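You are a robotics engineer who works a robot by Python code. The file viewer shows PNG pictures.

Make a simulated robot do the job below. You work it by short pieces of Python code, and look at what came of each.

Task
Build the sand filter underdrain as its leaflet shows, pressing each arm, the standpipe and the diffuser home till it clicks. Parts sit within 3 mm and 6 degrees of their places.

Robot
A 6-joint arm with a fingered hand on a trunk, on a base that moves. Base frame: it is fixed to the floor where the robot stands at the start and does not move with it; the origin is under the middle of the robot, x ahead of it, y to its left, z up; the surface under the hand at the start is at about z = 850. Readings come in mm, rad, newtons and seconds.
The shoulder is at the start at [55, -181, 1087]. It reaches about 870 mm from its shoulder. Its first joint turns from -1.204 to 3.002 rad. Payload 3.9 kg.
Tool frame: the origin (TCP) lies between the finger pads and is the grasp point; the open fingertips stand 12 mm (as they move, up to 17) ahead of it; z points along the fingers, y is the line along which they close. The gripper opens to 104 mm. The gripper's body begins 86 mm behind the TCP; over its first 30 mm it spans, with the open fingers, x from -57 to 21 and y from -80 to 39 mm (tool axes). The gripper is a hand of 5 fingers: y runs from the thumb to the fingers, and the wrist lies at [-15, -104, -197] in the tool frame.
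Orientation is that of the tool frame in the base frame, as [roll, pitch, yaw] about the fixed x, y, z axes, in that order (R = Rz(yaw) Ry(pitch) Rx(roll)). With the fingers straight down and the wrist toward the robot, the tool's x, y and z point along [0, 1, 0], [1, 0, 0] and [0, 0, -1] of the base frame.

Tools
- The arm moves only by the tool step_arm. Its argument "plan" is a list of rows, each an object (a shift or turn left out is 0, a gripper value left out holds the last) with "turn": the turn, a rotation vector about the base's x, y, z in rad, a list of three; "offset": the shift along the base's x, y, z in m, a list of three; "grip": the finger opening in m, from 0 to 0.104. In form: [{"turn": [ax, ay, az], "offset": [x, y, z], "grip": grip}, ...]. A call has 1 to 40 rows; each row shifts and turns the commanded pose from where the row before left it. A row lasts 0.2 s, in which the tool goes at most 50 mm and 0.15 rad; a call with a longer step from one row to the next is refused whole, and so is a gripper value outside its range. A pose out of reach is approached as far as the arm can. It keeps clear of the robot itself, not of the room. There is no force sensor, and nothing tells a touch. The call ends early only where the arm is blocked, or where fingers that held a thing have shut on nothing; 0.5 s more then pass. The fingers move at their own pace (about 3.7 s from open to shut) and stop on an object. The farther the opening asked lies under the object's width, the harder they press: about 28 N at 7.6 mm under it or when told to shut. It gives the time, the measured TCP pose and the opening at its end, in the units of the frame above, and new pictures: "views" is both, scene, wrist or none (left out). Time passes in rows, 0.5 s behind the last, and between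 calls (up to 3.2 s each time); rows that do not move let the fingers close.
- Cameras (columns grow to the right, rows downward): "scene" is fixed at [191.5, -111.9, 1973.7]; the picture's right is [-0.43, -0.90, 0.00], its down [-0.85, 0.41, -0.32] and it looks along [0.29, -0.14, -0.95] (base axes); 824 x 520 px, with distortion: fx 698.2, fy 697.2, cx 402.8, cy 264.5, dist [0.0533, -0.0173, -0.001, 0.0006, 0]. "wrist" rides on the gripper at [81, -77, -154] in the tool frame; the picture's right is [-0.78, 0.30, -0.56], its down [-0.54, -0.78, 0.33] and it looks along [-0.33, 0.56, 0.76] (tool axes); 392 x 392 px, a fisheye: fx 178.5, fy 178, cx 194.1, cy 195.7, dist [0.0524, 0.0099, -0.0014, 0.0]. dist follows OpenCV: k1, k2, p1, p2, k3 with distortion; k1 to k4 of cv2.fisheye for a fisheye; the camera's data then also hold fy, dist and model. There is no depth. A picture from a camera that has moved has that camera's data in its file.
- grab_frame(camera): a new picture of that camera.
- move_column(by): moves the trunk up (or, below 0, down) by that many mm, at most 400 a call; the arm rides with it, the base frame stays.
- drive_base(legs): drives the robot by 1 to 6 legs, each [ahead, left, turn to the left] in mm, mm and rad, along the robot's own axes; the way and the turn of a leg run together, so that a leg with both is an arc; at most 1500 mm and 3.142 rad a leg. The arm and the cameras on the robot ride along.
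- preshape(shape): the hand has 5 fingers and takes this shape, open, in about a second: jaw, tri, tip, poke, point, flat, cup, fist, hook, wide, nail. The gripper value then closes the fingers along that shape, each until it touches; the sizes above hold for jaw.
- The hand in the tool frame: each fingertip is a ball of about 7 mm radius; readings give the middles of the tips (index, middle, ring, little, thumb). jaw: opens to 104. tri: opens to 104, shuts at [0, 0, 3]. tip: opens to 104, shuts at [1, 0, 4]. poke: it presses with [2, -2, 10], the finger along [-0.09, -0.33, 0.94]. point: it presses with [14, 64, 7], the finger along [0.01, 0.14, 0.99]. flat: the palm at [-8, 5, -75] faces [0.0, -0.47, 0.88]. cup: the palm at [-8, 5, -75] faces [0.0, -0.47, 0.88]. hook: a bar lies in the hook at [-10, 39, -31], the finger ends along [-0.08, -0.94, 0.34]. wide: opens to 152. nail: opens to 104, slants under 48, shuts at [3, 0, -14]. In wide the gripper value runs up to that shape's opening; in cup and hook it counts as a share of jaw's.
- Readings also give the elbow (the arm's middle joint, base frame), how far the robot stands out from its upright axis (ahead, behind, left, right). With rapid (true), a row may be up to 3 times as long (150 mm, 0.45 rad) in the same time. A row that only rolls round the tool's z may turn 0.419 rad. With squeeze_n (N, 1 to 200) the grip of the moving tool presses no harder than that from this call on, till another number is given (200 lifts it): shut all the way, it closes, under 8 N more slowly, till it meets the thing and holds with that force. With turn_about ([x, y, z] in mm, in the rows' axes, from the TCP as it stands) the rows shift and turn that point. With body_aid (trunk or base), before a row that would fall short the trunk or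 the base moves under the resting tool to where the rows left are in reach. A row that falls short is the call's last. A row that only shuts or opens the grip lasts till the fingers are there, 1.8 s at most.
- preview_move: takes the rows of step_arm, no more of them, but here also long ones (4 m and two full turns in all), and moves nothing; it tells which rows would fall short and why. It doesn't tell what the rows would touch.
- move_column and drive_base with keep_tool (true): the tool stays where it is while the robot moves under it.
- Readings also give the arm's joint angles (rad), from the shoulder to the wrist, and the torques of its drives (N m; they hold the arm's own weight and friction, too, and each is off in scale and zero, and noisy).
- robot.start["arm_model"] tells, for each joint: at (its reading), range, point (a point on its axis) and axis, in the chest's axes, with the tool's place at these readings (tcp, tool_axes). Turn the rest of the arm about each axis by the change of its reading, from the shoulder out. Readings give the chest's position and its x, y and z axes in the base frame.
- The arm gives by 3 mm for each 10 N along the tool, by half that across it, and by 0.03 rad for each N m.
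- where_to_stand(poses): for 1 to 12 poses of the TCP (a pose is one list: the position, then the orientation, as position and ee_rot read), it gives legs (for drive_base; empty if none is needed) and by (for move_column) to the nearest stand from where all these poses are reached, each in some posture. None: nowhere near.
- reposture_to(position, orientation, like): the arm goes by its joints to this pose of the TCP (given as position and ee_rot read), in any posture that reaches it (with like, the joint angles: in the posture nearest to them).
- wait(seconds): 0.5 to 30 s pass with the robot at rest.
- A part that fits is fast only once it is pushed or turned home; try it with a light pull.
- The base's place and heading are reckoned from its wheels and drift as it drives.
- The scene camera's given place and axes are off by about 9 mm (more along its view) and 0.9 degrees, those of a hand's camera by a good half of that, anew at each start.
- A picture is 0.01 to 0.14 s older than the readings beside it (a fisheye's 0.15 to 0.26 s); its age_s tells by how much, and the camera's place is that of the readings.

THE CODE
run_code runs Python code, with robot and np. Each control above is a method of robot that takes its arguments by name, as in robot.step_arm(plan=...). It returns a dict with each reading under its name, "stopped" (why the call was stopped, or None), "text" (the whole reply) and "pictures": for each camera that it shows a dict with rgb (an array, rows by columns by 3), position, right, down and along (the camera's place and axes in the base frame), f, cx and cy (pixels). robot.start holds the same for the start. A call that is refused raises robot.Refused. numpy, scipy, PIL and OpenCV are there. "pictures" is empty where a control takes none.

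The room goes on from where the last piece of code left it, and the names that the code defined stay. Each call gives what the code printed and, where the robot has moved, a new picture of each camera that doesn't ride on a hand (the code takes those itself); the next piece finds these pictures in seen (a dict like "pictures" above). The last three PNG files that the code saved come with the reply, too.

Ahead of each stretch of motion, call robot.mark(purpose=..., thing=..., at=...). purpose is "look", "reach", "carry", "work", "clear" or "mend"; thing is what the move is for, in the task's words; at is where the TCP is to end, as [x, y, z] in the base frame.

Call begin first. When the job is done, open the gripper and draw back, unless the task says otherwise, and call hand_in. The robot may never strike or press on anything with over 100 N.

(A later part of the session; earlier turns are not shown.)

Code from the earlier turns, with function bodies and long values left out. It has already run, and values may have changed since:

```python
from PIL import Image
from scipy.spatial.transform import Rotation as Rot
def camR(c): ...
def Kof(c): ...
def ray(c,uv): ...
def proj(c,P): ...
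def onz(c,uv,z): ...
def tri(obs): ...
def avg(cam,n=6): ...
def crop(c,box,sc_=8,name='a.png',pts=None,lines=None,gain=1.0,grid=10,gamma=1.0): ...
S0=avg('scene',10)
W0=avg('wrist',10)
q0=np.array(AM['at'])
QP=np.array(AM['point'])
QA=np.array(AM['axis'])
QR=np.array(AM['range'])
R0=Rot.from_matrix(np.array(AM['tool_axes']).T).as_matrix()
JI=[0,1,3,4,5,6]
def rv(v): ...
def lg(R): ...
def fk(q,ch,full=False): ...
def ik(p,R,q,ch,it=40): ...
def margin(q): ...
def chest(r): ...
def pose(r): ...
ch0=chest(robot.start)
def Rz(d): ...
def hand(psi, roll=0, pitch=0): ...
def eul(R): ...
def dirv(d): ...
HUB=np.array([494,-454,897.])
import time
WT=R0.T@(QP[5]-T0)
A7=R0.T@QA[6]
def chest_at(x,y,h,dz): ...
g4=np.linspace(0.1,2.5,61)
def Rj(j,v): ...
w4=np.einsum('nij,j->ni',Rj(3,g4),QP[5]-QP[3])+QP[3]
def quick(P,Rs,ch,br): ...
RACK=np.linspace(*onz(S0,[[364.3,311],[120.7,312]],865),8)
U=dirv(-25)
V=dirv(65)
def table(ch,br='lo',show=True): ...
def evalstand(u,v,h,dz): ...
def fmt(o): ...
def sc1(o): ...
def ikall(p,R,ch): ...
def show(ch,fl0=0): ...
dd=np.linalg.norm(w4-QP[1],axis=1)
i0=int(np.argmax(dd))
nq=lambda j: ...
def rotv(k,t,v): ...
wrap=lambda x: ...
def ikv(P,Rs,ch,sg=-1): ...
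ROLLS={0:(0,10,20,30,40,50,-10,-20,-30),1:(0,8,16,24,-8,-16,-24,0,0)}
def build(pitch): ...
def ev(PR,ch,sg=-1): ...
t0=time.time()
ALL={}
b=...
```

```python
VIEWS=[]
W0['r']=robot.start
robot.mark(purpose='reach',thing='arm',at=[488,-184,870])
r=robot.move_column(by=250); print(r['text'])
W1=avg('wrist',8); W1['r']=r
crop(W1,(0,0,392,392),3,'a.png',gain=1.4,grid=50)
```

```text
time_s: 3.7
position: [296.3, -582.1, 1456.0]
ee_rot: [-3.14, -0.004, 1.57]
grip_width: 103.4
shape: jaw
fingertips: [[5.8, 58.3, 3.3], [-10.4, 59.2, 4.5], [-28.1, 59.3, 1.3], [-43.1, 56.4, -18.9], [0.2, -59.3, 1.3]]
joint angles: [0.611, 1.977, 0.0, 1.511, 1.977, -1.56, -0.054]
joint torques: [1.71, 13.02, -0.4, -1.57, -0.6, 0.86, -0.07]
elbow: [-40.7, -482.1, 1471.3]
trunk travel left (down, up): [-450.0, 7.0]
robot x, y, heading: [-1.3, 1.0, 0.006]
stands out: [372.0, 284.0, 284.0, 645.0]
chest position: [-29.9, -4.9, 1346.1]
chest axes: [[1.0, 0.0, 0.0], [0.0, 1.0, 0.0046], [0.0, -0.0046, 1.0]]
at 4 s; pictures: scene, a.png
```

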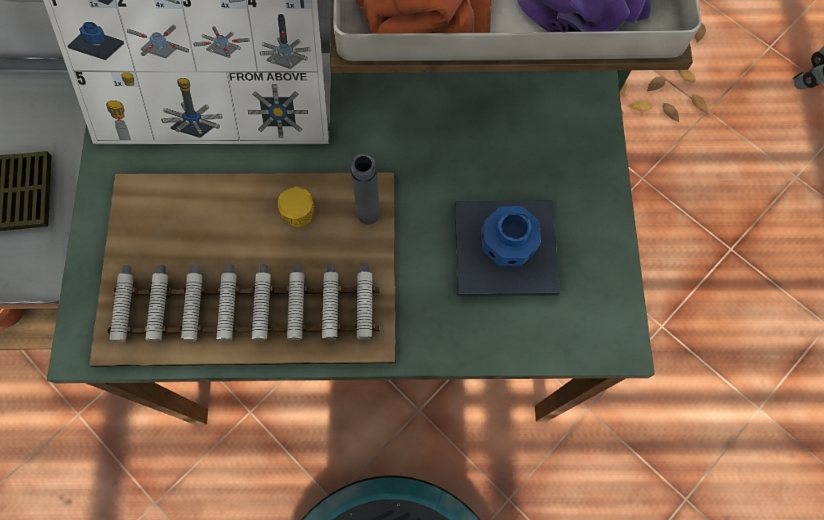

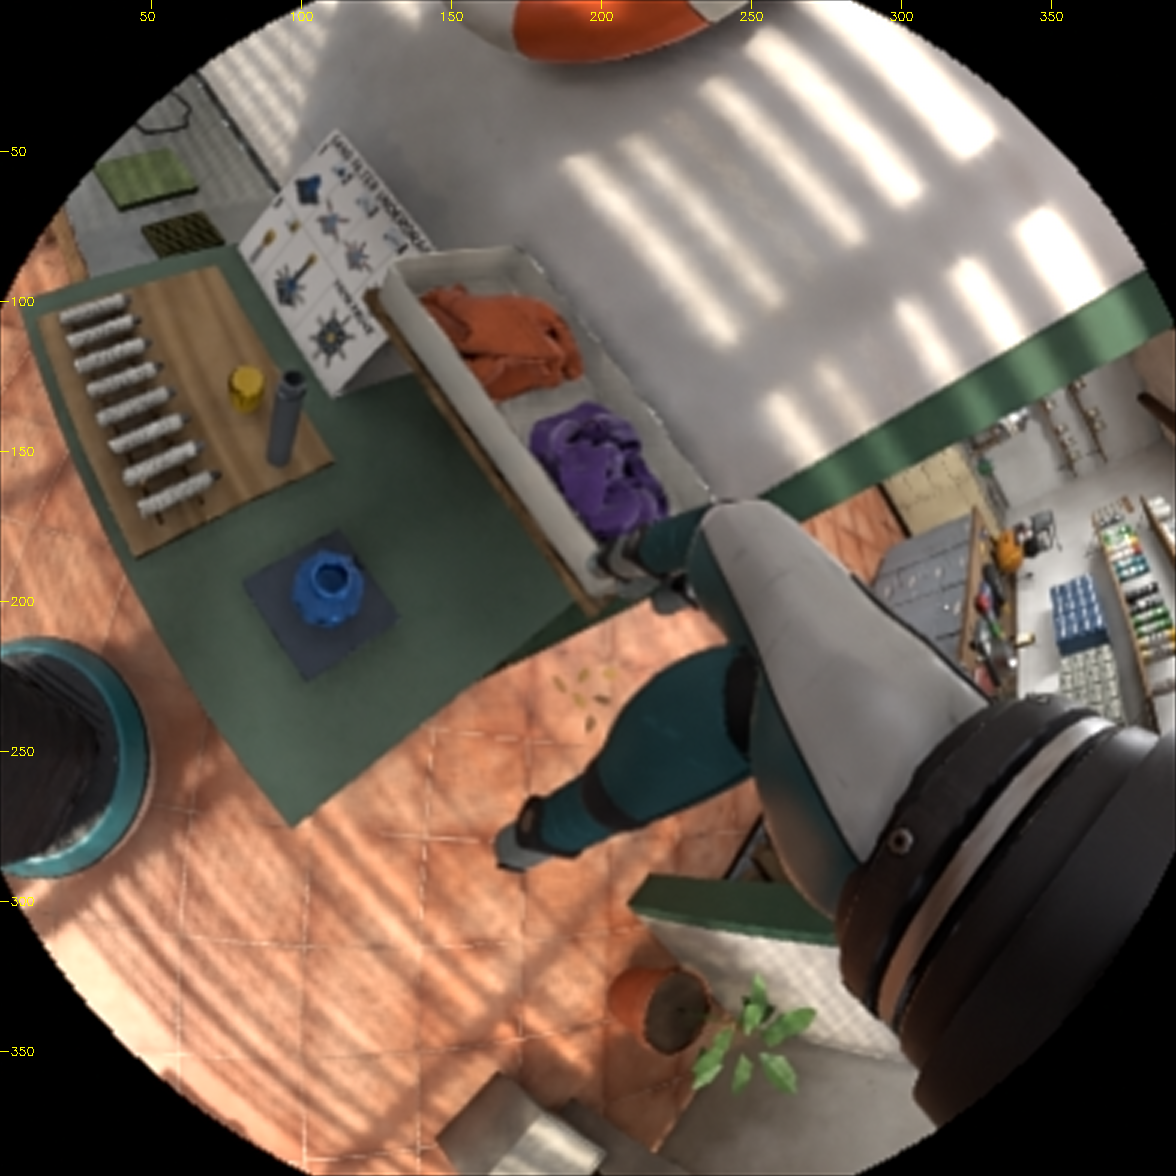

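```python
from scipy.ndimage import map_coordinates, gaussian_filter
PAR={};PRI={}
def addp(n,v,s): PAR[n]=float(v); PRI[n]=(float(v),float(s))
for i in range(3):
    addp(f'st{i}',0,[6,6,12][i]); addp(f'sr{i}',0,0.011); addp(f'wt{i}',0,[3.5,3.5,6][i]); addp(f'wr{i}',0,0.007)
addp('sbias',0,0.3); addp('wbias',0,0.3)
for n,v,s_ in [('hx',494,20),('hy',-454,20),('pa',-25,3),('ha',-25,3),('ps',85,5),('pz',843,15),('ap',46,5),('hz1',912,15),('hz0',872,15),('oz',892,15),('or',7.3,2),('cz',934,15),('cri',21,3),('cro',26.5,3),
   ('bx',653,20),('by',-45,20),('ba',-25,3),('bu',170,10),('bv',246,10),('bz',842,15),
   ('az',864,15),('aL',110,5),('aR',12,1),('sL',15,4),('sR',6.5,1),
   ('px',649,20),('py',-265,20),('pz1',1040,15),('pR',20,2),('pri',13,2),('dx',701,20),('dy',-155,20),('dz1',898,15),('dR',29,3)]: addp(n,v,s_)
RK=np.linspace(*onz(S0,[[364.3,273],[125,274.5]],864),8)
for i in range(8): addp(f'ax{i}',RK[i,0],20); addp(f'ay{i}',RK[i,1],20); addp(f'aa{i}',-25,3)
EZ=np.array([0,0,1.])
def cam(v,p=PAR):
    k='w' if v['model']=='fisheye' else 's'
    R=Rot.from_matrix(camR(v)).as_matrix(); C=v['position']+R@np.array([p[k+f't{i}'] for i in range(3)]); R=R@rv([p[k+f'r{i}'] for i in range(3)])
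    n=v.get('id')
    if k=='w' and n is not None and f'v{n}t0' in PAR:
        C=C+np.array([p[f'v{n}t{i}'] for i in range(3)]); R=rv([p[f'v{n}r{i}'] for i in range(3)])@R
    if v.get('grp'):
        g=v['grp']; Rg=rv([0,0,p[g+'a']]); C=Rg@C+np.array([p[g+'x'],p[g+'y'],0]); R=Rg@R
    c=dict(v); c['position']=C; c['right'],c['down'],c['along']=R.T
    return c
def seg(a,b,n,m=0.08): return a+(b-a)*np.linspace(m,1-m,n)[:,None]
def circ(c,e1,e2,r,n,a0=0,a1=2*np.pi):
    t=np.linspace(a0,a1,n); return c+r*(np.outer(np.cos(t),e1)+np.outer(np.sin(t),e2))
def sil(a,d,r,C,s):
    w=C-a; w=w-d*(w@d); L=np.linalg.norm(w); w/=L; n=np.cross(d,w); ca=r/L
    return r*(w*ca+s*n*np.sqrt(1-ca*ca))
def unit(v): return v/np.linalg.norm(v)
def arm_curves(f,C,nm):
    # f(p)-> shoulder centre, direction of the spigot
    out=[]; a,d=f(PAR)
    def side(p,s): a,d=f(p); o=sil(a,d,p['aR'],C,s); return seg(a+o,a-d*p['aL']+o,24,0.04)
    def sp(p,s): a,d=f(p); o=sil(a,d,p['sR'],C,s); return seg(a+o+d*2,a+d*(p['sL']-2)+o,5,0.0)
    def end(p,t,r,sgn):
        a,d=f(p); c=a+d*{'s':0,'b':-p['aL'],'t':p['sL']}[t]; w=unit((C-c)-d*((C-c)@d))*sgn; return circ(c,w,np.cross(d,w),p[r],7,-0.9,0.9)
    for s_ in(-1,1):
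        out.append((nm+'side',lambda p,s_=s_:side(p,s_),1)); out.append((nm+'sp',lambda p,s_=s_:sp(p,s_),1))
    out.append((nm+'sh',lambda p:end(p,'s','aR',1),1)) if (C-a)@d<0 else None
    out.append((nm+'bk',lambda p:end(p,'b','aR',1),0.7))
    sg=1 if (C-a)@d<PAR['sL'] else -1
    out.append((nm+'tip',lambda p:end(p,'t','sR',sg),0.7))
    return out
def rackf(i): return lambda p:(np.array([p[f'ax{i}'],p[f'ay{i}'],p['az']]),dirv(p[f'aa{i}']))
def hubf(k): return lambda p:(np.array([p['hx'],p['hy'],p['oz']])-dirv(p['ha']+45*k)*p['ap'],dirv(p['ha']+45*k))
EX=np.array([1.,0,0]);EY=np.array([0,1.,0])
def curves(v,C):
    out=[]
    def rect(p,k,x,y,a,su,sv,z):
        u_=dirv(p[a]); v_=dirv(p[a]+90); c=np.array([p[x],p[y],p[z]]); S=[(-1,-1),(1,-1),(1,1),(-1,1),(-1,-1)]
        return seg(*[c+u_*p[su]*S[k+j][0]+v_*p[sv]*S[k+j][1] for j in(0,1)],24,0.04)
    for k in range(4):
        for nm,args in (('plate',('hx','hy','pa','ps','ps','pz')),('board',('bx','by','ba','bu','bv','bz'))):
            P=rect(PAR,k,*args); nrm=P.mean(0)-np.array([PAR[args[0]],PAR[args[1]],PAR[args[5]]])
            out.append((nm,lambda p,k=k,args=args:rect(p,k,*args),0.15 if (C-P.mean(0))@nrm>0 else 0.7))
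    def vert(p,a,z): return np.array([p['hx'],p['hy'],p[z]])+dirv(p['ha']+a)*p['ap']/np.cos(np.pi/8)
    H=np.array([PAR['hx'],PAR['hy'],PAR['oz']]); fac=[]
    for k in range(8):
        n=dirv(PAR['ha']+45*k); fac.append(unit(C-H-n*PAR['ap'])@n)
    for k in range(8):
        out.append(('hubtop',lambda p,k=k:seg(vert(p,45*k-22.5,'hz1'),vert(p,45*k+22.5,'hz1'),9,0.12),1 if fac[k]<0 else (0.5 if fac[k]>0.2 else 0)))
        if fac[k]>0.12: out.append(('hubbot',lambda p,k=k:seg(vert(p,45*k-22.5,'hz0'),vert(p,45*k+22.5,'hz0'),9,0.12),0.8))
        if fac[k]>0.2: out.append(('hole',lambda p,k=k:circ(np.array([p['hx'],p['hy'],p['oz']])+dirv(p['ha']+45*k)*p['ap'],dirv(p['ha']+45*k+90),EZ,p['or'],17),1))
        if fac[k]*fac[(k+1)%8]<0 and max(fac[k],fac[(k+1)%8])>0.12: out.append(('hubv',lambda p,k=k:seg(vert(p,45*k+22.5,'hz0'),vert(p,45*k+22.5,'hz1'),6,0.2),0.7))
    out.append(('colin',lambda p:circ(np.array([p['hx'],p['hy'],p['cz']]),EX,EY,p['cri'],30),0.7))
    for i in v.get('rack',range(8)): out+=arm_curves(rackf(i),C,'arm')
    if v.get('pipe','board')=='board':
        for s_ in(-1,1):
            def f(p,s_=s_):
                a=np.array([p['px'],p['py'],p['bz']]); o=sil(a,EZ,p['pR'],C,s_); return seg(a+o,a+o+EZ*(p['pz1']-p['bz']-25),24,0.03)
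            out.append(('pipe',f,0.8))
        if C[2]>PAR['pz1']+60: out.append(('pipein',lambda p:circ(np.array([p['px'],p['py'],p['pz1']]),EX,EY,p['pri'],20),0.8))
    if v.get('diff','board')=='board':
        def f(p):
            c=np.array([p['dx'],p['dy'],p['dz1']]); w=unit((c-C)*[1,1,0]); return circ(c,w,np.cross(EZ,w),p['dR'],30)
        out.append(('diff',f,0.4))
    return [o for o in out if o[2]>0]
def occluders(v):
    p=PAR; o=[(np.array([p['hx'],p['hy'],p['hz0']]),EZ,p['hz1']-p['hz0'],p['ap']),(np.array([p['hx'],p['hy'],p['hz1']]),EZ,p['cz']-p['hz1'],p['cro'])]
    for i in v.get('rack',range(8)): a,d=rackf(i)(p); o.append((a,-d,p['aL'],p['aR']))
    for k in v.get('hub',[]): a,d=hubf(k)(p); o.append((a+d*3,-d,p['aL']+3,p['aR']+1))
    if v.get('held') is not None: a,d,L,r=v['held']; o.append((a,d,L,r))
    if v.get('pipe','board')=='board': o.append((np.array([p['px'],p['py'],p['bz']]),EZ,p['pz1']-p['bz'],p['pR']))
    if v.get('pipe')=='hub': o.append((np.array([p['hx'],p['hy'],p['hz1']]),EZ,205,p['pR']+3))
    if v.get('diff','board')=='board': o.append((np.array([p['dx'],p['dy'],p['bz']]),EZ,p['dz1']-p['bz'],p['dR']))
    return o
def hitcyl(P,C,a,d,L,r,t0):
    D=C-P; n=np.linalg.norm(D,axis=1); D=D/n[:,None]; w=P-a; wd=w@d; Dd=D@d; wp=w-np.outer(wd,d); Dp=D-np.outer(Dd,d)
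    A=(Dp**2).sum(1)+1e-12; B=(wp*Dp).sum(1); Cc=(wp**2).sum(1)-r*r; disc=B*B-A*Cc; sq=np.sqrt(np.maximum(disc,0))
    ta=(-B-sq)/A; tb=(-B+sq)/A; Dd=np.where(abs(Dd)<1e-9,1e-9,Dd); t1=-wd/Dd; t2=(L-wd)/Dd
    lo=np.maximum(np.maximum(ta,np.minimum(t1,t2)),t0); hi=np.minimum(np.minimum(tb,np.maximum(t1,t2)),n)
    return (disc>0)&(hi>lo)
def visible(P,c,occ):
    C=c['position']; ok=np.ones(len(P),bool); mg=np.linalg.norm(P-C,axis=1).mean()/c['f']*2.0
    for a,d,L,r in occ:
        w=P-a; wd=w@d; rr=np.linalg.norm(w-np.outer(wd,d),axis=1); near=(wd>-mg-4)&(wd<L+mg+4)&(rr<r+mg+4.5)
        ok&=~np.where(near,hitcyl(P,C,a+d*0.5,d,L-1,r-0.5,0.5),hitcyl(P,C,a-d*mg,d,L+2*mg,r+mg,0))
    uv=proj(c,P); h,w=c['rgb'].shape[:2]
    ok&=(uv[:,0]>4)&(uv[:,0]<w-5)&(uv[:,1]>4)&(uv[:,1]<h-5)
    if c['model']=='fisheye': ok&=np.hypot(uv[:,0]-c['cx'],uv[:,1]-c['cy'])<203
    if c.get('mask') is not None:
        ok&=~c['mask'][np.clip(uv[:,1].round().astype(int),0,h-1),np.clip(uv[:,0].round().astype(int),0,w-1)]
    return ok
def findedge(img,uv,rng,thr=3.0):
    t=np.gradient(uv,axis=0); t/=np.linalg.norm(t,axis=1)[:,None]+1e-9; n=np.c_[-t[:,1],t[:,0]]
    s=np.arange(-rng-1.5,rng+1.51,0.25); prof=0
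    for o in(-0.8,0,0.8):
        Q=uv[:,None]+n[:,None]*s[None,:,None]+t[:,None]*o
        prof=prof+np.stack([map_coordinates(img[...,k],[Q[...,1],Q[...,0]],order=1,mode='nearest') for k in range(3)],-1)/3
    from scipy.ndimage import gaussian_filter1d
    g=gaussian_filter1d(prof,2.4,axis=1,order=1)*4; lum=g.mean(-1); chrom=g-lum[...,None]
    mag=np.sqrt(lum**2+2*(chrom**2).sum(-1))
    pk=np.zeros_like(mag,bool); pk[:,1:-1]=(mag[:,1:-1]>=mag[:,:-2])&(mag[:,1:-1]>mag[:,2:])
    sc_=mag*pk*np.exp(-0.5*(s/(rng*0.7))**2)*(abs(s)<=rng); i=np.clip(sc_.argmax(1),1,len(s)-2); I=np.arange(len(uv))
    a,b,c_=mag[I,i-1],mag[I,i],mag[I,i+1]; off=s[i]+0.25*np.clip(0.5*(a-c_)/np.minimum(a-2*b+c_,-1e-9),-1,1)
    ok=(sc_.max(1)>0)&(b>thr); L=prof.mean(-1)[I,i]
    return uv+n*off[:,None],n,ok,np.clip(lum[I,i]/(L+5)*2,-1,1)
class Tr(dict):
    def __init__(s,*a): super().__init__(*a); s.used=set()
    def __getitem__(s,k): s.used.add(k); return super().__getitem__(k)
def solve(views,rng=2.5,its=3,free=None,curvef=None,verbose=True,sig=0.45):
    curvef=curvef or curves
    names=[n for n in PAR if free is None or free(n)]; ix={n:i for i,n in enumerate(names)}; N=len(names)
    for it in range(its):
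        Hs=np.zeros((N,N)); gs=np.zeros(N); stats=[]
        for v in views:
            tp=Tr(PAR); c=cam(v,tp); cu=[n for n in tp.used if n in ix]; C=c['position']; Rc=camR(c); dc={}
            for n in cu:
                p2=dict(PAR); p2[n]+=1e-4; c2=cam(v,p2); dc[n]=((c2['position']-C)/1e-4,lg(camR(c2)@Rc.T)/1e-4)
            occ=occluders(v); bn='wbias' if v['model']=='fisheye' else 'sbias'; rs=[]; v['meas']=[]
            for nm,f,w in curvef(v,C):
                tp=Tr(PAR); P=f(tp); ok=visible(P,c,occ)
                if not ok.any(): continue
                uv=proj(c,P); m,n_,ok2,ct=findedge(v['rgb'],uv,rng); ok&=ok2
                if not ok.any(): continue
                res=((uv-m)*n_).sum(1)-PAR[bn]*ct
                g=np.stack([((proj(c,P+e*0.05)-uv)*n_).sum(1)/0.05 for e in np.eye(3)],1); J={}
                for n in tp.used:
                    if n in ix: p2=dict(PAR); p2[n]+=1e-3; J[n]=((f(p2)-P)*g).sum(1)/1e-3
                for n in cu: J[n]=J.get(n,0)-(g*(dc[n][0]+np.cross(dc[n][1],P-C))).sum(1)
                if bn in ix: J[bn]=-ct
                sp=np.linalg.norm(np.gradient(uv,axis=0),axis=1)
                ww=ok*w*w*np.minimum(sp/3,1)/sig**2/(1+(res/max(0.5,rng*0.25))**2)*v.get('w',1)
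                rs.append(res[ok]); v['meas'].append((nm,m[ok],res[ok]))
                if not J: continue
                ii=[ix[n] for n in J]; Jm=np.array(list(J.values())).T
                Hs[np.ix_(ii,ii)]+=Jm.T@(Jm*ww[:,None]); gs[ii]+=Jm.T@(ww*res)
            rs=np.concatenate(rs) if rs else np.zeros(1); stats.append('%d:%.2f'%(len(rs),np.median(abs(rs))))
        for n,i in ix.items(): Hs[i,i]+=1/PRI[n][1]**2; gs[i]+=(PAR[n]-PRI[n][0])/PRI[n][1]**2
        Cv=np.linalg.inv(Hs); dx=-Cv@gs
        for n,i in ix.items(): PAR[n]+=dx[i]
    global SD; SD={n:np.sqrt(Cv[i,i]) for n,i in ix.items()}
    if verbose: print(rng,' '.join(stats))
def rep(names): print('; '.join(('%s %.4f±%.4f' if PRI[n][1]<0.05 else '%s %.2f±%.2f')%(n,PAR[n],SD.get(n,0)) for n in names.split()))
def overlay(v,box,sc_,name,curvef=None,gain=1.5,meas=False):
    c=cam(v); occ=occluders(v); pts=[]
    for nm,f,w in (curvef or curves)(v,c['position']):
        P=f(PAR); pts+=list(proj(c,P)[visible(P,c,occ)])
    return crop(c,box,sc_,name,pts=pts,gain=gain,grid=20 if sc_>4 else 50)
def addview(v,**kw):
    v['id']=len(VIEWS); v.update(kw); VIEWS.append(v)
    if v['model']=='fisheye':
        for i in range(3): addp(f"v{v['id']}t{i}",0,0.5); addp(f"v{v['id']}r{i}",0,0.0015)
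    return v
VIEWS=[]
addview(S0); addview(W0); addview(W1)
for rng in(6,4,2.5,2): solve(VIEWS,rng,3)
GEN='st0 st1 st2 sr0 sr1 sr2 wt0 wt1 wt2 wr0 wr1 wr2 sbias wbias hx hy pa ha ps pz ap hz1 hz0 oz or cz cri bx by ba bu bv bz az aL aR sL sR px py pz1 pR pri dx dy dz1 dR'
rep(GEN); rep(' '.join(f'ax{i} ay{i} aa{i}' for i in range(8)))
overlay(S0,(80,140,580,380),4,'a.png'); overlay(W0,(0,30,170,220),6,'b.png'); overlay(W1,(0,80,150,240),6,'c.png');
```

```text
6 1038:0.15 815:0.36 1053:0.26
4 1054:0.11 827:0.22 1035:0.23
2.5 1053:0.11 823:0.21 1029:0.20
2 1053:0.10 816:0.20 1028:0.20
st0 -1.89±3.41; st1 -0.13±3.60; st2 -0.73±5.46; sr0 -0.0014±0.0027; sr1 0.0052±0.0024; sr2 -0.0003±0.0048; wt0 -0.43±2.90; wt1 -1.00±2.84; wt2 3.08±4.06; wr0 -0.0033±0.0035; wr1 -0.0037±0.0029; wr2 -0.0012±0.0040; sbias 0.21±0.11; wbias -0.28±0.06; hx 490.38±3.41; hy -456.21±3.06; pa -24.92±0.35; ha -25.18±0.53; ps 85.14±0.60; pz 848.30±4.14; ap 45.23±0.30; hz1 914.53±3.87; hz0 874.99±4.02; oz 893.59±3.95; or 7.68±0.41; cz 937.66±3.81; cri 20.62±0.26; bx 652.20±3.82; by -46.32±3.78; ba -24.96±0.30; bu 171.18±1.04; bv 246.99±1.37; bz 841.30±4.27; az 865.36±3.86; aL 109.79±0.64; aR 11.72±0.16; sL 16.33±0.31; sR 7.00±0.13; px 647.64±3.48; py -267.34±3.34; pz1 1036.87±3.62; pR 19.79±0.19; pri 12.99±0.27; dx 699.16±3.88; dy -157.82±3.64; dz1 895.54±4.44; dR 28.91±0.42
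ax0 543.90±3.39; ay0 -213.80±3.23; aa0 -24.98±0.33; ax1 567.77±3.46; ay1 -162.74±3.34; aa1 -24.95±0.34; ax2 591.63±3.55; ay2 -111.52±3.47; aa2 -24.98±0.34; ax3 615.44±3.67; ay3 -60.46±3.62; aa3 -25.06±0.34; ax4 639.28±3.80; ay4 -9.28±3.79; aa4 -24.95±0.34; ax5 663.13±3.94; ay5 41.69±3.97; aa5 -25.13±0.34; ax6 687.27±4.11; ay6 92.66±4.17; aa6 -25.15±0.34; ax7 711.08±4.28; ay7 143.89±4.37; aa7 -25.07±0.34
at 4 s; pictures: a.png, b.png, c.png
```

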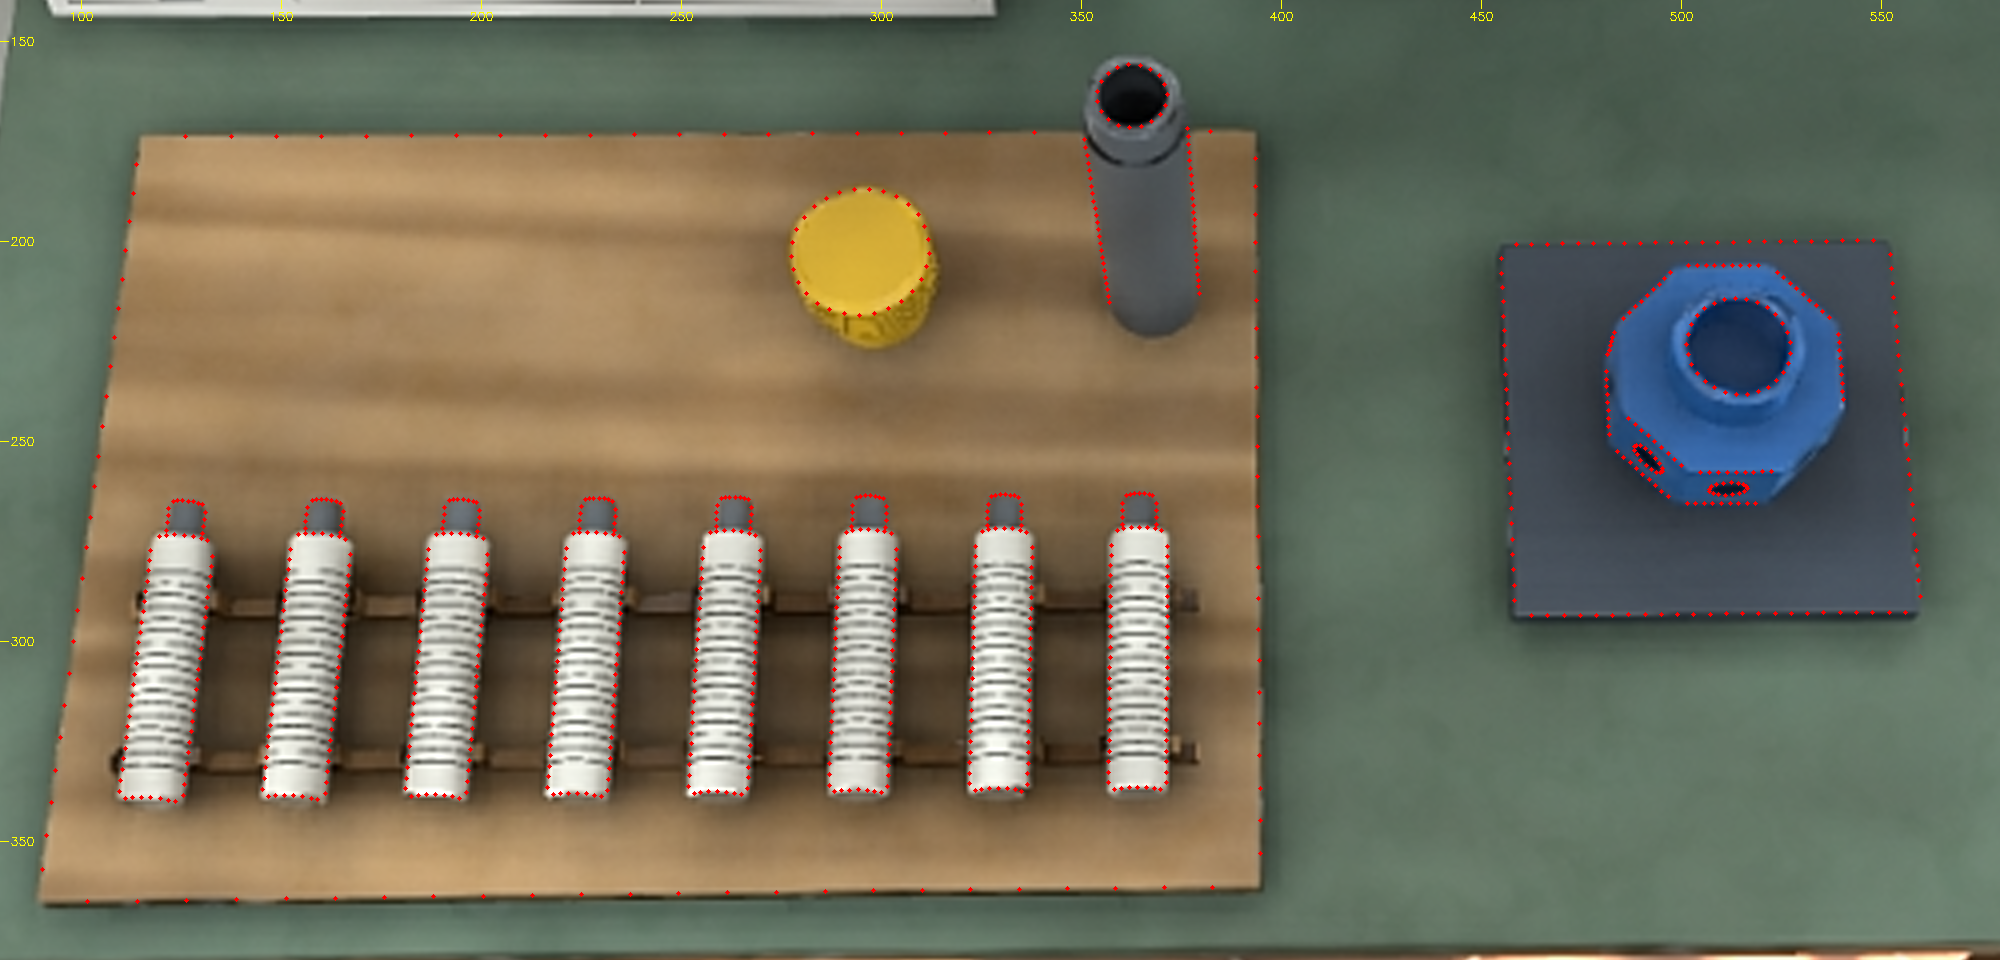

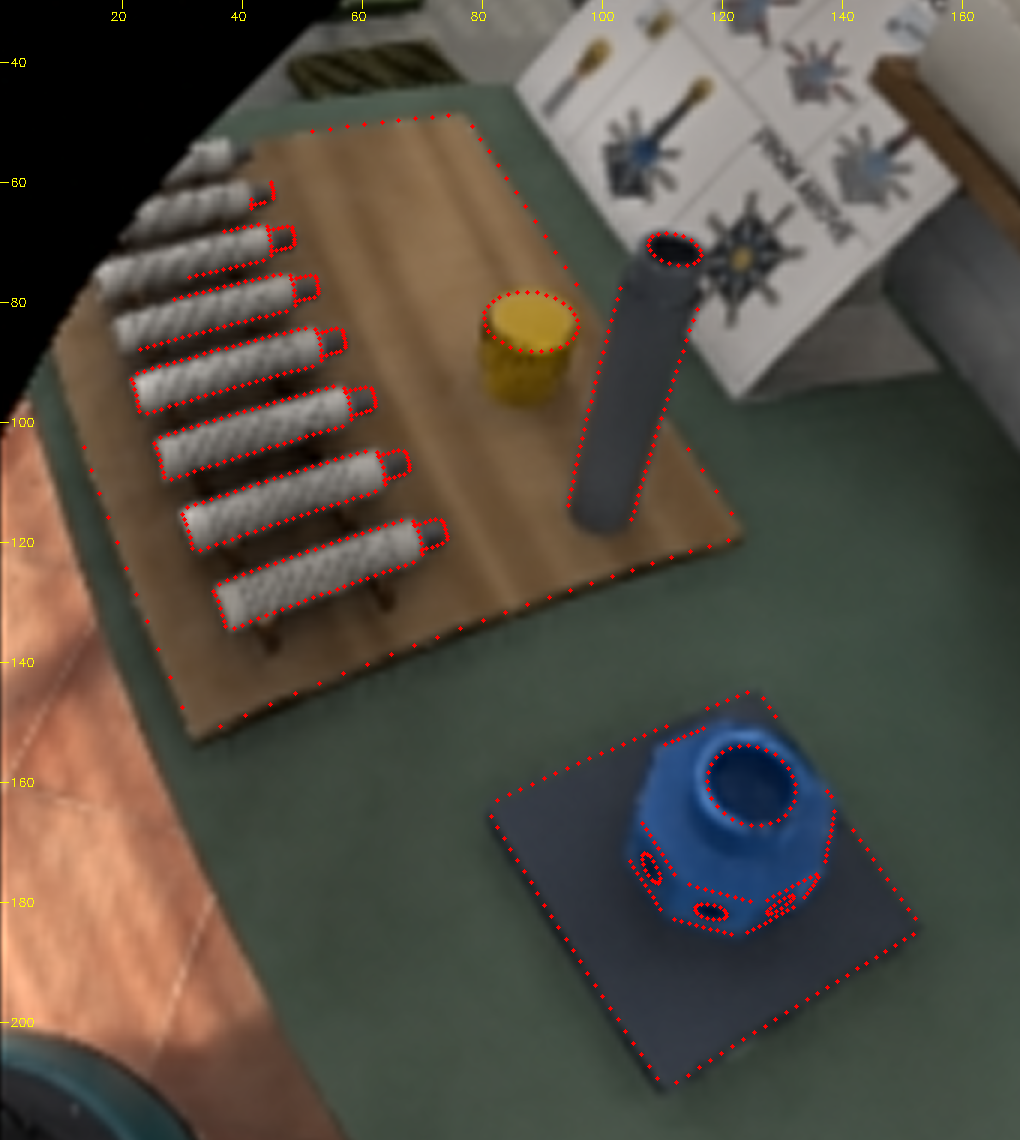

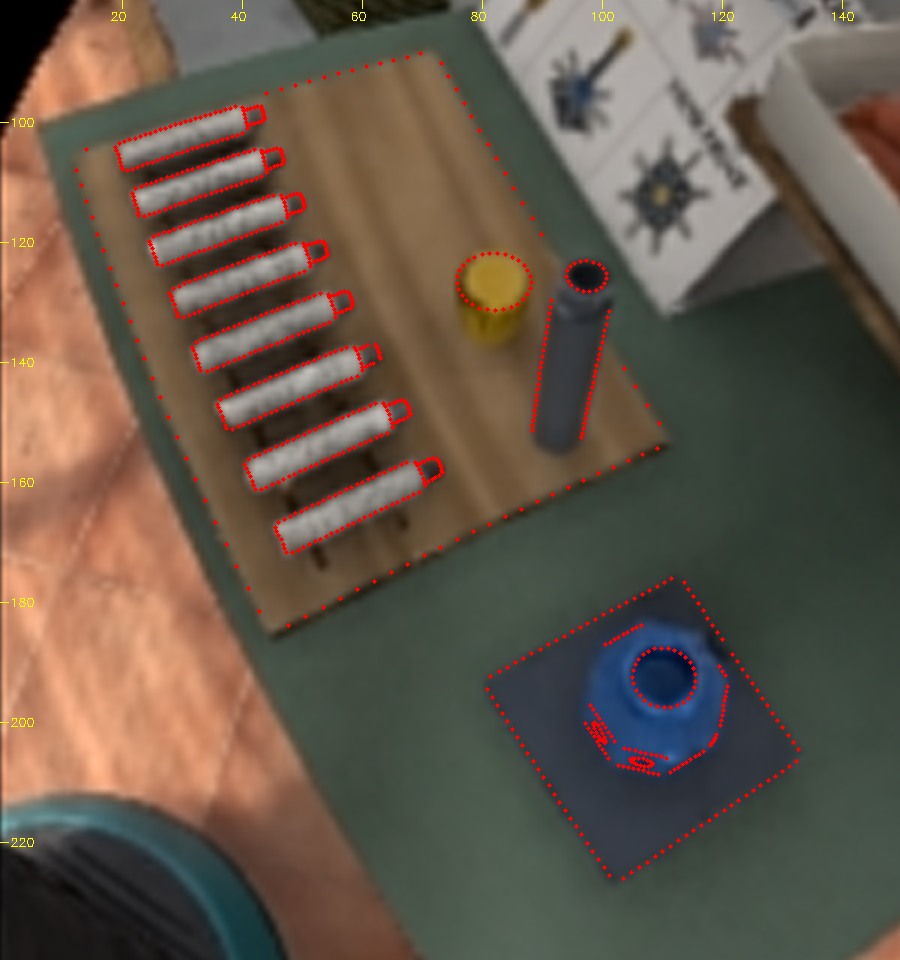

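```python
a=crop(S0,(315,35,375,85),10,None,gain=1.6); b=crop(S0,(655,35,715,85),10,None,gain=1.3)
c=crop(W0,(130,15,190,65),10,None,gain=1.8); d=crop(W1,(105,75,165,125),10,None,gain=1.6)
e=crop(W0,(215,135,275,185),10,None,gain=1.8); f=crop(W1,(170,170,230,220),10,None,gain=1.6)
Image.fromarray(np.vstack([np.hstack([a,c,d]),np.hstack([b,e,f])])).save('a.png')
crop(S0,(670,150,824,400),5,'b.png',gain=1.3);
```

```text
at 4 s; pictures: a.png, b.png
```

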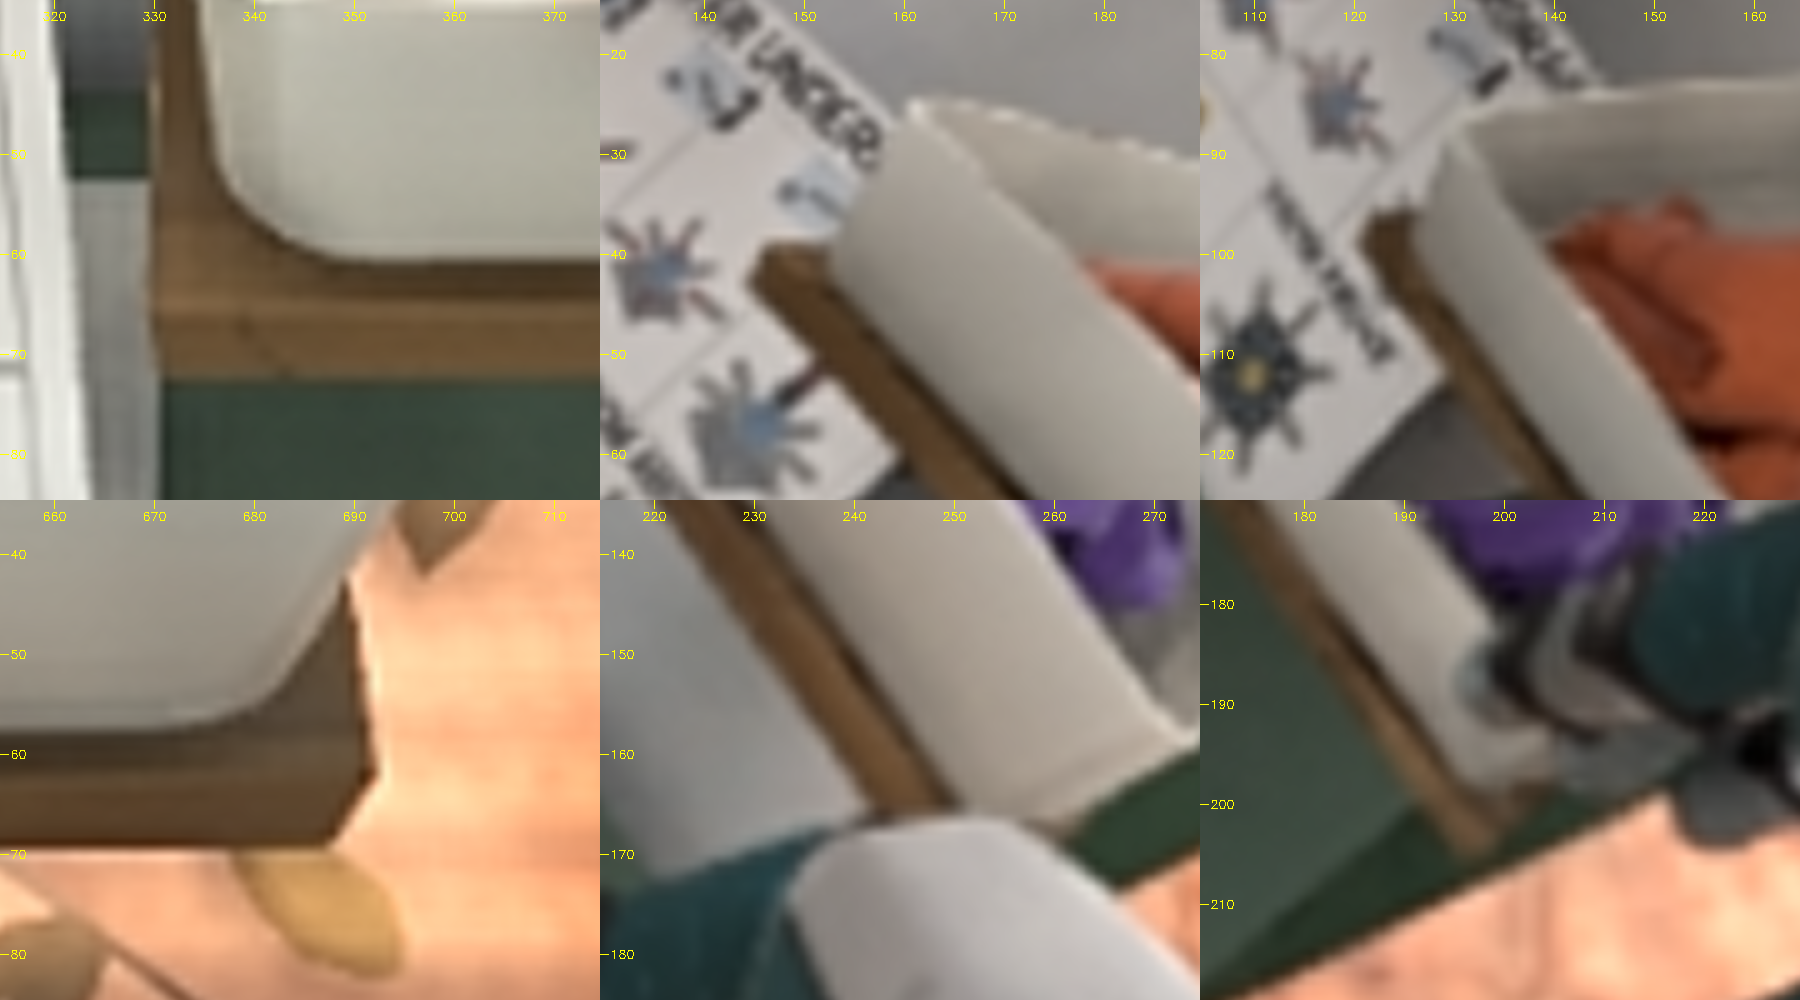

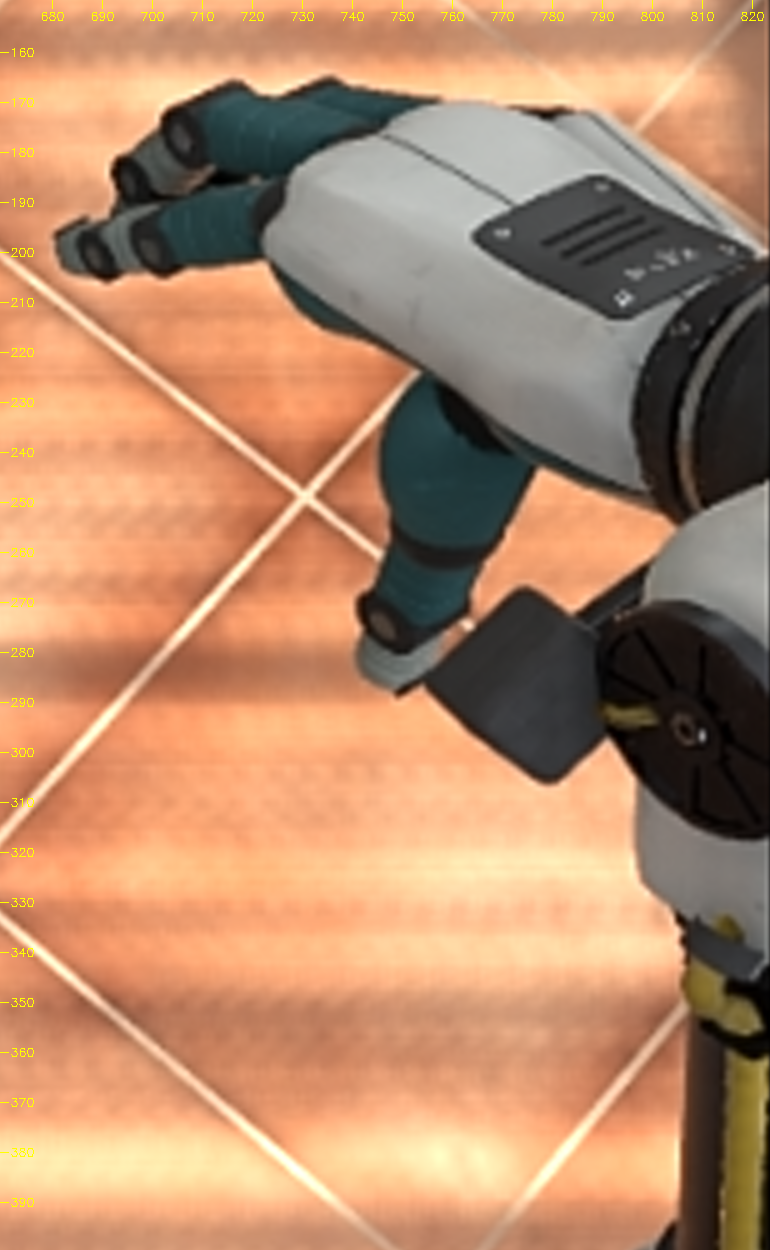

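```python
cS,c0,c1=cam(S0),cam(W0),cam(W1)
for nm,o in [('Lbot',[(cS,(330.7,72.7)),(c0,(144.2,43)),(c1,(120.4,99.5))]),('Ltop',[(cS,(329.5,65.7)),(c0,(146.2,38.8)),(c1,(121.6,96.2))]),('Rbot',[(cS,(687.5,69.3)),(c1,(196,205.5))]),('tub',[(c0,(161,25)),(c1,(130.5,87.5))])]:
    X,e=tri(o); print(nm,X,X@U,X@V,np.ravel(e))
HUB=np.array([PAR['hx'],PAR['hy'],PAR['oz']]); print(HUB@U,HUB@V, np.array([PAR['px'],PAR['py'],0])@np.c_[U,V])
print(proj(cS,c0['position']))
CAMT=np.array([81,-77,-154.])-np.array([-0.33,0.56,0.76])*12
# hand as spheres in the tool frame (opening about 24-40)
HS=[(*CAMT,26),(*(CAMT+WT)/2,22),(*WT,48),(*(WT+A7*45),42),(*(WT+A7*85),38),(0,-25,-105,24),(-34,-25,-105,24),(2,8,-92,20),(-38,8,-92,20),
    (8,28,-70,14),(-15,30,-70,14),(-46,26,-72,13),(7,34,-35,11),(-12,36,-35,11),(-30,35,-36,11),(-46,32,-45,11),
    (6,20,4,8),(-11,20,4,8),(-27,20,0,8),(-42,22,-13,8),(0,-20,3,8),(0,-36,-25,11),(0,-42,-55,17),(0,-42,-80,20)]
HS=np.array(HS,float)
def sdbox(X,lo,hi):
    d=np.maximum(lo-X,X-hi); return np.linalg.norm(np.maximum(d,0),axis=-1)+np.minimum(d.max(-1),0)
def sdcyl(X,a,d,L,r):
    w=X-a; t=w@d; rr=np.linalg.norm(w-t[...,None]*d,axis=-1); dd_=np.stack([rr-r,np.maximum(-t,t-L)],-1)
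    return np.linalg.norm(np.maximum(dd_,0),axis=-1)+np.minimum(dd_.max(-1),0)
SH0=np.array([PAR['hx'],PAR['hy'],0])
def clear(P,Rs,hub=(),rack=(),pipe='board',S=None,parts=False,diff=True):
    S=HS if S is None else S; p=PAR
    X=P[:,None]+np.einsum('nij,sj->nsi',Rs,S[:,:3]); H=np.array([p['hx'],p['hy'],0]); u_=dirv(p['pa']); v_=dirv(p['pa']+90)
    T=(X-H)@np.c_[u_,v_,EZ]; o={}
    o['shelf']=np.minimum(sdbox(T,np.array([SHU,-260,1112]),np.array([500,290,1140])),sdbox(T,np.array([SHU-8,-260,1140]),np.array([500,290,1245])))
    o['hub']=np.minimum(sdcyl(X,H+EZ*p['hz0'],EZ,40,47),sdcyl(X,H+EZ*p['hz1'],EZ,p['cz']-p['hz1'],27))
    o['table']=X[...,2]-p['bz']
    if pipe=='board': o['pipe']=sdcyl(X,np.array([p['px'],p['py'],p['bz']]),EZ,197,20)
    if pipe=='hub': o['pipe']=sdcyl(X,H+EZ*p['hz1'],EZ,197,20)
    if diff: o['diff']=sdcyl(X,np.array([p['dx'],p['dy'],p['bz']]),EZ,56,30)
    for k in hub: a,d=hubf(k)(p); o['h%d'%k]=sdcyl(X,a,-d,110,12)
    for i in rack: a,d=rackf(i)(p); o['r%d'%i]=sdcyl(X,a,-d,110,12)
    o={k:(v-S[:,3]).min(1) for k,v in o.items()}
    return o if parts else np.min(list(o.values()),0)
SHU=170
ch1=chest(W1['r'])
def chest_at(x,y,h,dz=0):
    Rb=rv([0,0,h]); return (Rb@ch1[0]+np.array([x,y,dz]),Rb@ch1[1])
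GD=62
RACK=np.array([rackf(i)(PAR)[0]-U*GD for i in range(8)])
def build(pitch):
    P=[];Rs=[];cl=[]
    for i,p in enumerate(RACK):
        for r in (0,6,12,0,0,0,0,0,0):
            for dz in (0,60): P.append(p+[0,0,dz]); Rs.append(hand(65,r,pitch)); cl.append(1)
    for k in range(8):
        for r in ROLLS[k%2]:
            for rad,dz in ((45+GD+24,10),(45+GD,20)):
                P.append(HUB-dirv(-25+45*k)*rad+[0,0,dz]); Rs.append(hand(65+45*k,r,pitch))
                o=clear(np.array([P[-1],P[-1]-[0,0,dz]]),np.array([Rs[-1]]*2),hub=[(k+1)%8,(k-1)%8] if k%2 else [],parts=True)
                cl.append(1 if min(o['shelf'].min(),o['pipe'].min())>14 and min(v.min() for v in o.values())>5 else -1)
    return np.array(P),np.array(Rs),np.array(cl)
def ev(PR,ch,sg=-1):
    q,ql,sm,D=ikv(*PR[:2],ch,sg); ql=np.minimum(ql,PR[2]).reshape(16,9,2).min(2); return ql.max(1),ql.argmax(1)
for pitch in (0,8,15,22):
    PR=build(pitch); res=[]
    print('pitch',pitch,{k:sorted(set(np.array(ROLLS[k%2])[PR[2].reshape(16,9,2).min(2)[8+k]<0].tolist())) for k in range(8)})
    for u in (40,60,80,100,120):
      for v in range(-100,251,20):
        for h in np.arange(-0.3,0.41,0.05):
            b=U*u+V*v; ql,am=ev(PR,chest_at(b[0],b[1],h)); res.append((u,v,round(float(h),2),0,ql,am))
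    for r in sorted(res,key=lambda r:-np.sort(r[4])[:3].mean())[:4]: print(r[:4],r[4][:8],r[4][8:],[ROLLS[k%2][r[5][8+k]] for k in range(8)])
```

```text
Lbot [ 764.87 -275.08 1107.34] 809.4633985396548 73.94294962283372 [ 0.33 -0.24  0.01  0.26 -0.16 -0.24]
Ltop [ 765.79 -274.73 1123.22] 810.1476590469404 74.65014823370763 [-0.01 -0.23  0.2   0.07 -0.23  0.  ]
Rbot [ 546.39 -735.6  1111.47] 806.0723079466235 -435.7620626725832 [ 0.18 -0.45 -0.17  0.06]
tub [ 762.76 -296.67 1185.76] 816.6740838084736 53.48119955698314 [ 0.25  0.13 -0.2  -0.08]
637.2421592471802 -206.2256487604951 [699.94  31.42]
[[769.68 280.51]]
pitch 0 {0: [], 1: [], 2: [-20, -10], 3: [-24, -16, -8, 0, 8, 16, 24], 4: [-30, -20, 0, 10, 20, 30, 40, 50], 5: [-24, -16, -8, 0, 24], 6: [40, 50], 7: []}
(80, 60, 0.1, 0) [0.4  0.44 0.33 0.28 0.28 0.24 0.15 0.09] [ 0.19  0.09  0.14 -1.    0.08  0.25  0.38  0.15] [50, 0, 20, 0, -10, 8, -30, 24]
(80, 80, 0.1, 0) [0.39 0.42 0.37 0.29 0.27 0.28 0.18 0.11] [ 0.18  0.09  0.08 -1.    0.09  0.28  0.34  0.08] [50, 0, 20, 0, -10, 8, -30, 24]
(80, 40, 0.1, 0) [0.41 0.41 0.31 0.27 0.29 0.2  0.13 0.07] [ 0.15  0.11  0.17 -1.    0.08  0.23  0.38  0.22] [40, -8, 20, 0, -10, 8, -30, 24]
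(80, 40, 0.15, 0) [0.38 0.42 0.36 0.3  0.3  0.26 0.17 0.11] [ 0.21  0.12  0.1  -1.    0.05  0.24  0.36  0.11] [50, -8, 20, 0, -10, 16, -30, 24]
pitch 8 {0: [], 1: [24], 2: [-20, -10], 3: [-16, -8, 0, 8, 16, 24], 4: [-30, -20, 0, 10, 20, 30, 40, 50], 5: [-24, -16, -8, 0, 24], 6: [], 7: [24]}
(120, 20, 0.1, 0) [0.39 0.3  0.21 0.19 0.23 0.15 0.08 0.03] [ 0.21  0.15  0.13 -0.22 -0.01  0.28  0.32  0.05] [40, -8, 20, -24, -10, 16, 20, 16]
(120, 40, 0.05, 0) [0.41 0.27 0.18 0.16 0.19 0.13 0.06 0.01] [ 0.23  0.13  0.12 -0.26  0.04  0.29  0.34  0.1 ] [40, 0, 20, -24, -10, 16, 20, 16]
(120, 0, 0.15, 0) [ 0.38  0.33  0.24  0.22  0.26  0.17  0.11 -0.02] [ 0.19  0.1   0.07 -0.17 -0.05  0.28  0.31 -0.01] [40, -8, 20, -24, -10, 16, 30, 16]
(120, 20, 0.05, 0) [ 0.36  0.23  0.17  0.17  0.19  0.1   0.04 -0.02] [ 0.16  0.15  0.1  -0.26  0.03  0.26  0.37  0.18] [40, 0, 30, -24, -10, 8, 20, 16]
pitch 15 {0: [], 1: [16, 24], 2: [-20, -10], 3: [-16, -8, 0, 8, 16, 24], 4: [-30, -20, 0, 10, 20, 30, 40, 50], 5: [-24, -16, -8, 16, 24], 6: [], 7: [16, 24]}
(120, 60, -0.0, 0) [0.31 0.19 0.12 0.1  0.13 0.16 0.08 0.  ] [ 0.19  0.04  0.18 -0.22  0.14  0.46  0.37  0.04] [-30, 8, 30, -24, -10, 0, -30, 8]
(120, 20, 0.05, 0) [ 0.3   0.19  0.14  0.14  0.19  0.15  0.08 -0.13] [ 0.2   0.12  0.17 -0.17  0.09  0.4   0.36  0.07] [30, 8, 30, -24, -10, 0, 30, 8]
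(120, 80, -0.0, 0) [0.36 0.23 0.14 0.1  0.12 0.18 0.1  0.04] [ 0.19  0.06  0.15 -0.23  0.15  0.42  0.32 -0.07] [-30, 8, 30, -24, -10, 0, -30, 8]
(120, 40, 0.05, 0) [ 0.35  0.23  0.15  0.13  0.17  0.18  0.1  -0.04] [ 0.16  0.14  0.13 -0.17  0.1   0.43  0.35 -0.05] [-30, 8, 30, -24, -10, 0, -30, 8]
pitch 22 {0: [-30, -20, -10, 0, 10, 20, 30, 40, 50], 1: [-24, -16, -8, 0, 8, 16, 24], 2: [-30, -20, -10, 0, 10, 20, 30, 40, 50], 3: [-24, -16, -8, 0, 8, 16, 24], 4: [-30, -20, -10, 0, 10, 20, 30, 40, 50], 5: [-24, -16, -8, 0, 8, 16, 24], 6: [-30, -20, -10, 0, 10, 20, 30, 40, 50], 7: [-24, -16, -8, 0, 8, 16, 24]}
(40, -100, 0.2, 0) [ 0.26  0.26  0.19  0.   -0.21 -0.44 -0.69 -0.95] [-1. -1. -1. -1. -1. -1. -1. -1.] [0, 0, 0, 0, 0, 0, 0, 0]
(40, -100, 0.25, 0) [ 0.31  0.29  0.24  0.06 -0.15 -0.38 -0.63 -0.9 ] [-1. -1. -1. -1. -1. -1. -1. -1.] [0, 0, 0, 0, 0, 0, 0, 0]
(40, -100, 0.3, 0) [ 0.36  0.32  0.29  0.11 -0.1  -0.33 -0.58 -0.84] [-1. -1. -1. -1. -1. -1. -1. -1.] [0, 0, 0, 0, 0, 0, 0, 0]
(40, -100, 0.35, 0) [ 0.43  0.37  0.34  0.16 -0.04 -0.27 -0.52 -0.79] [-1. -1. -1. -1. -1. -1. -1. -1.] [0, 0, 0, 0, 0, 0, 0, 0]
at 4 s; pictures: none, as the robot has not moved
```

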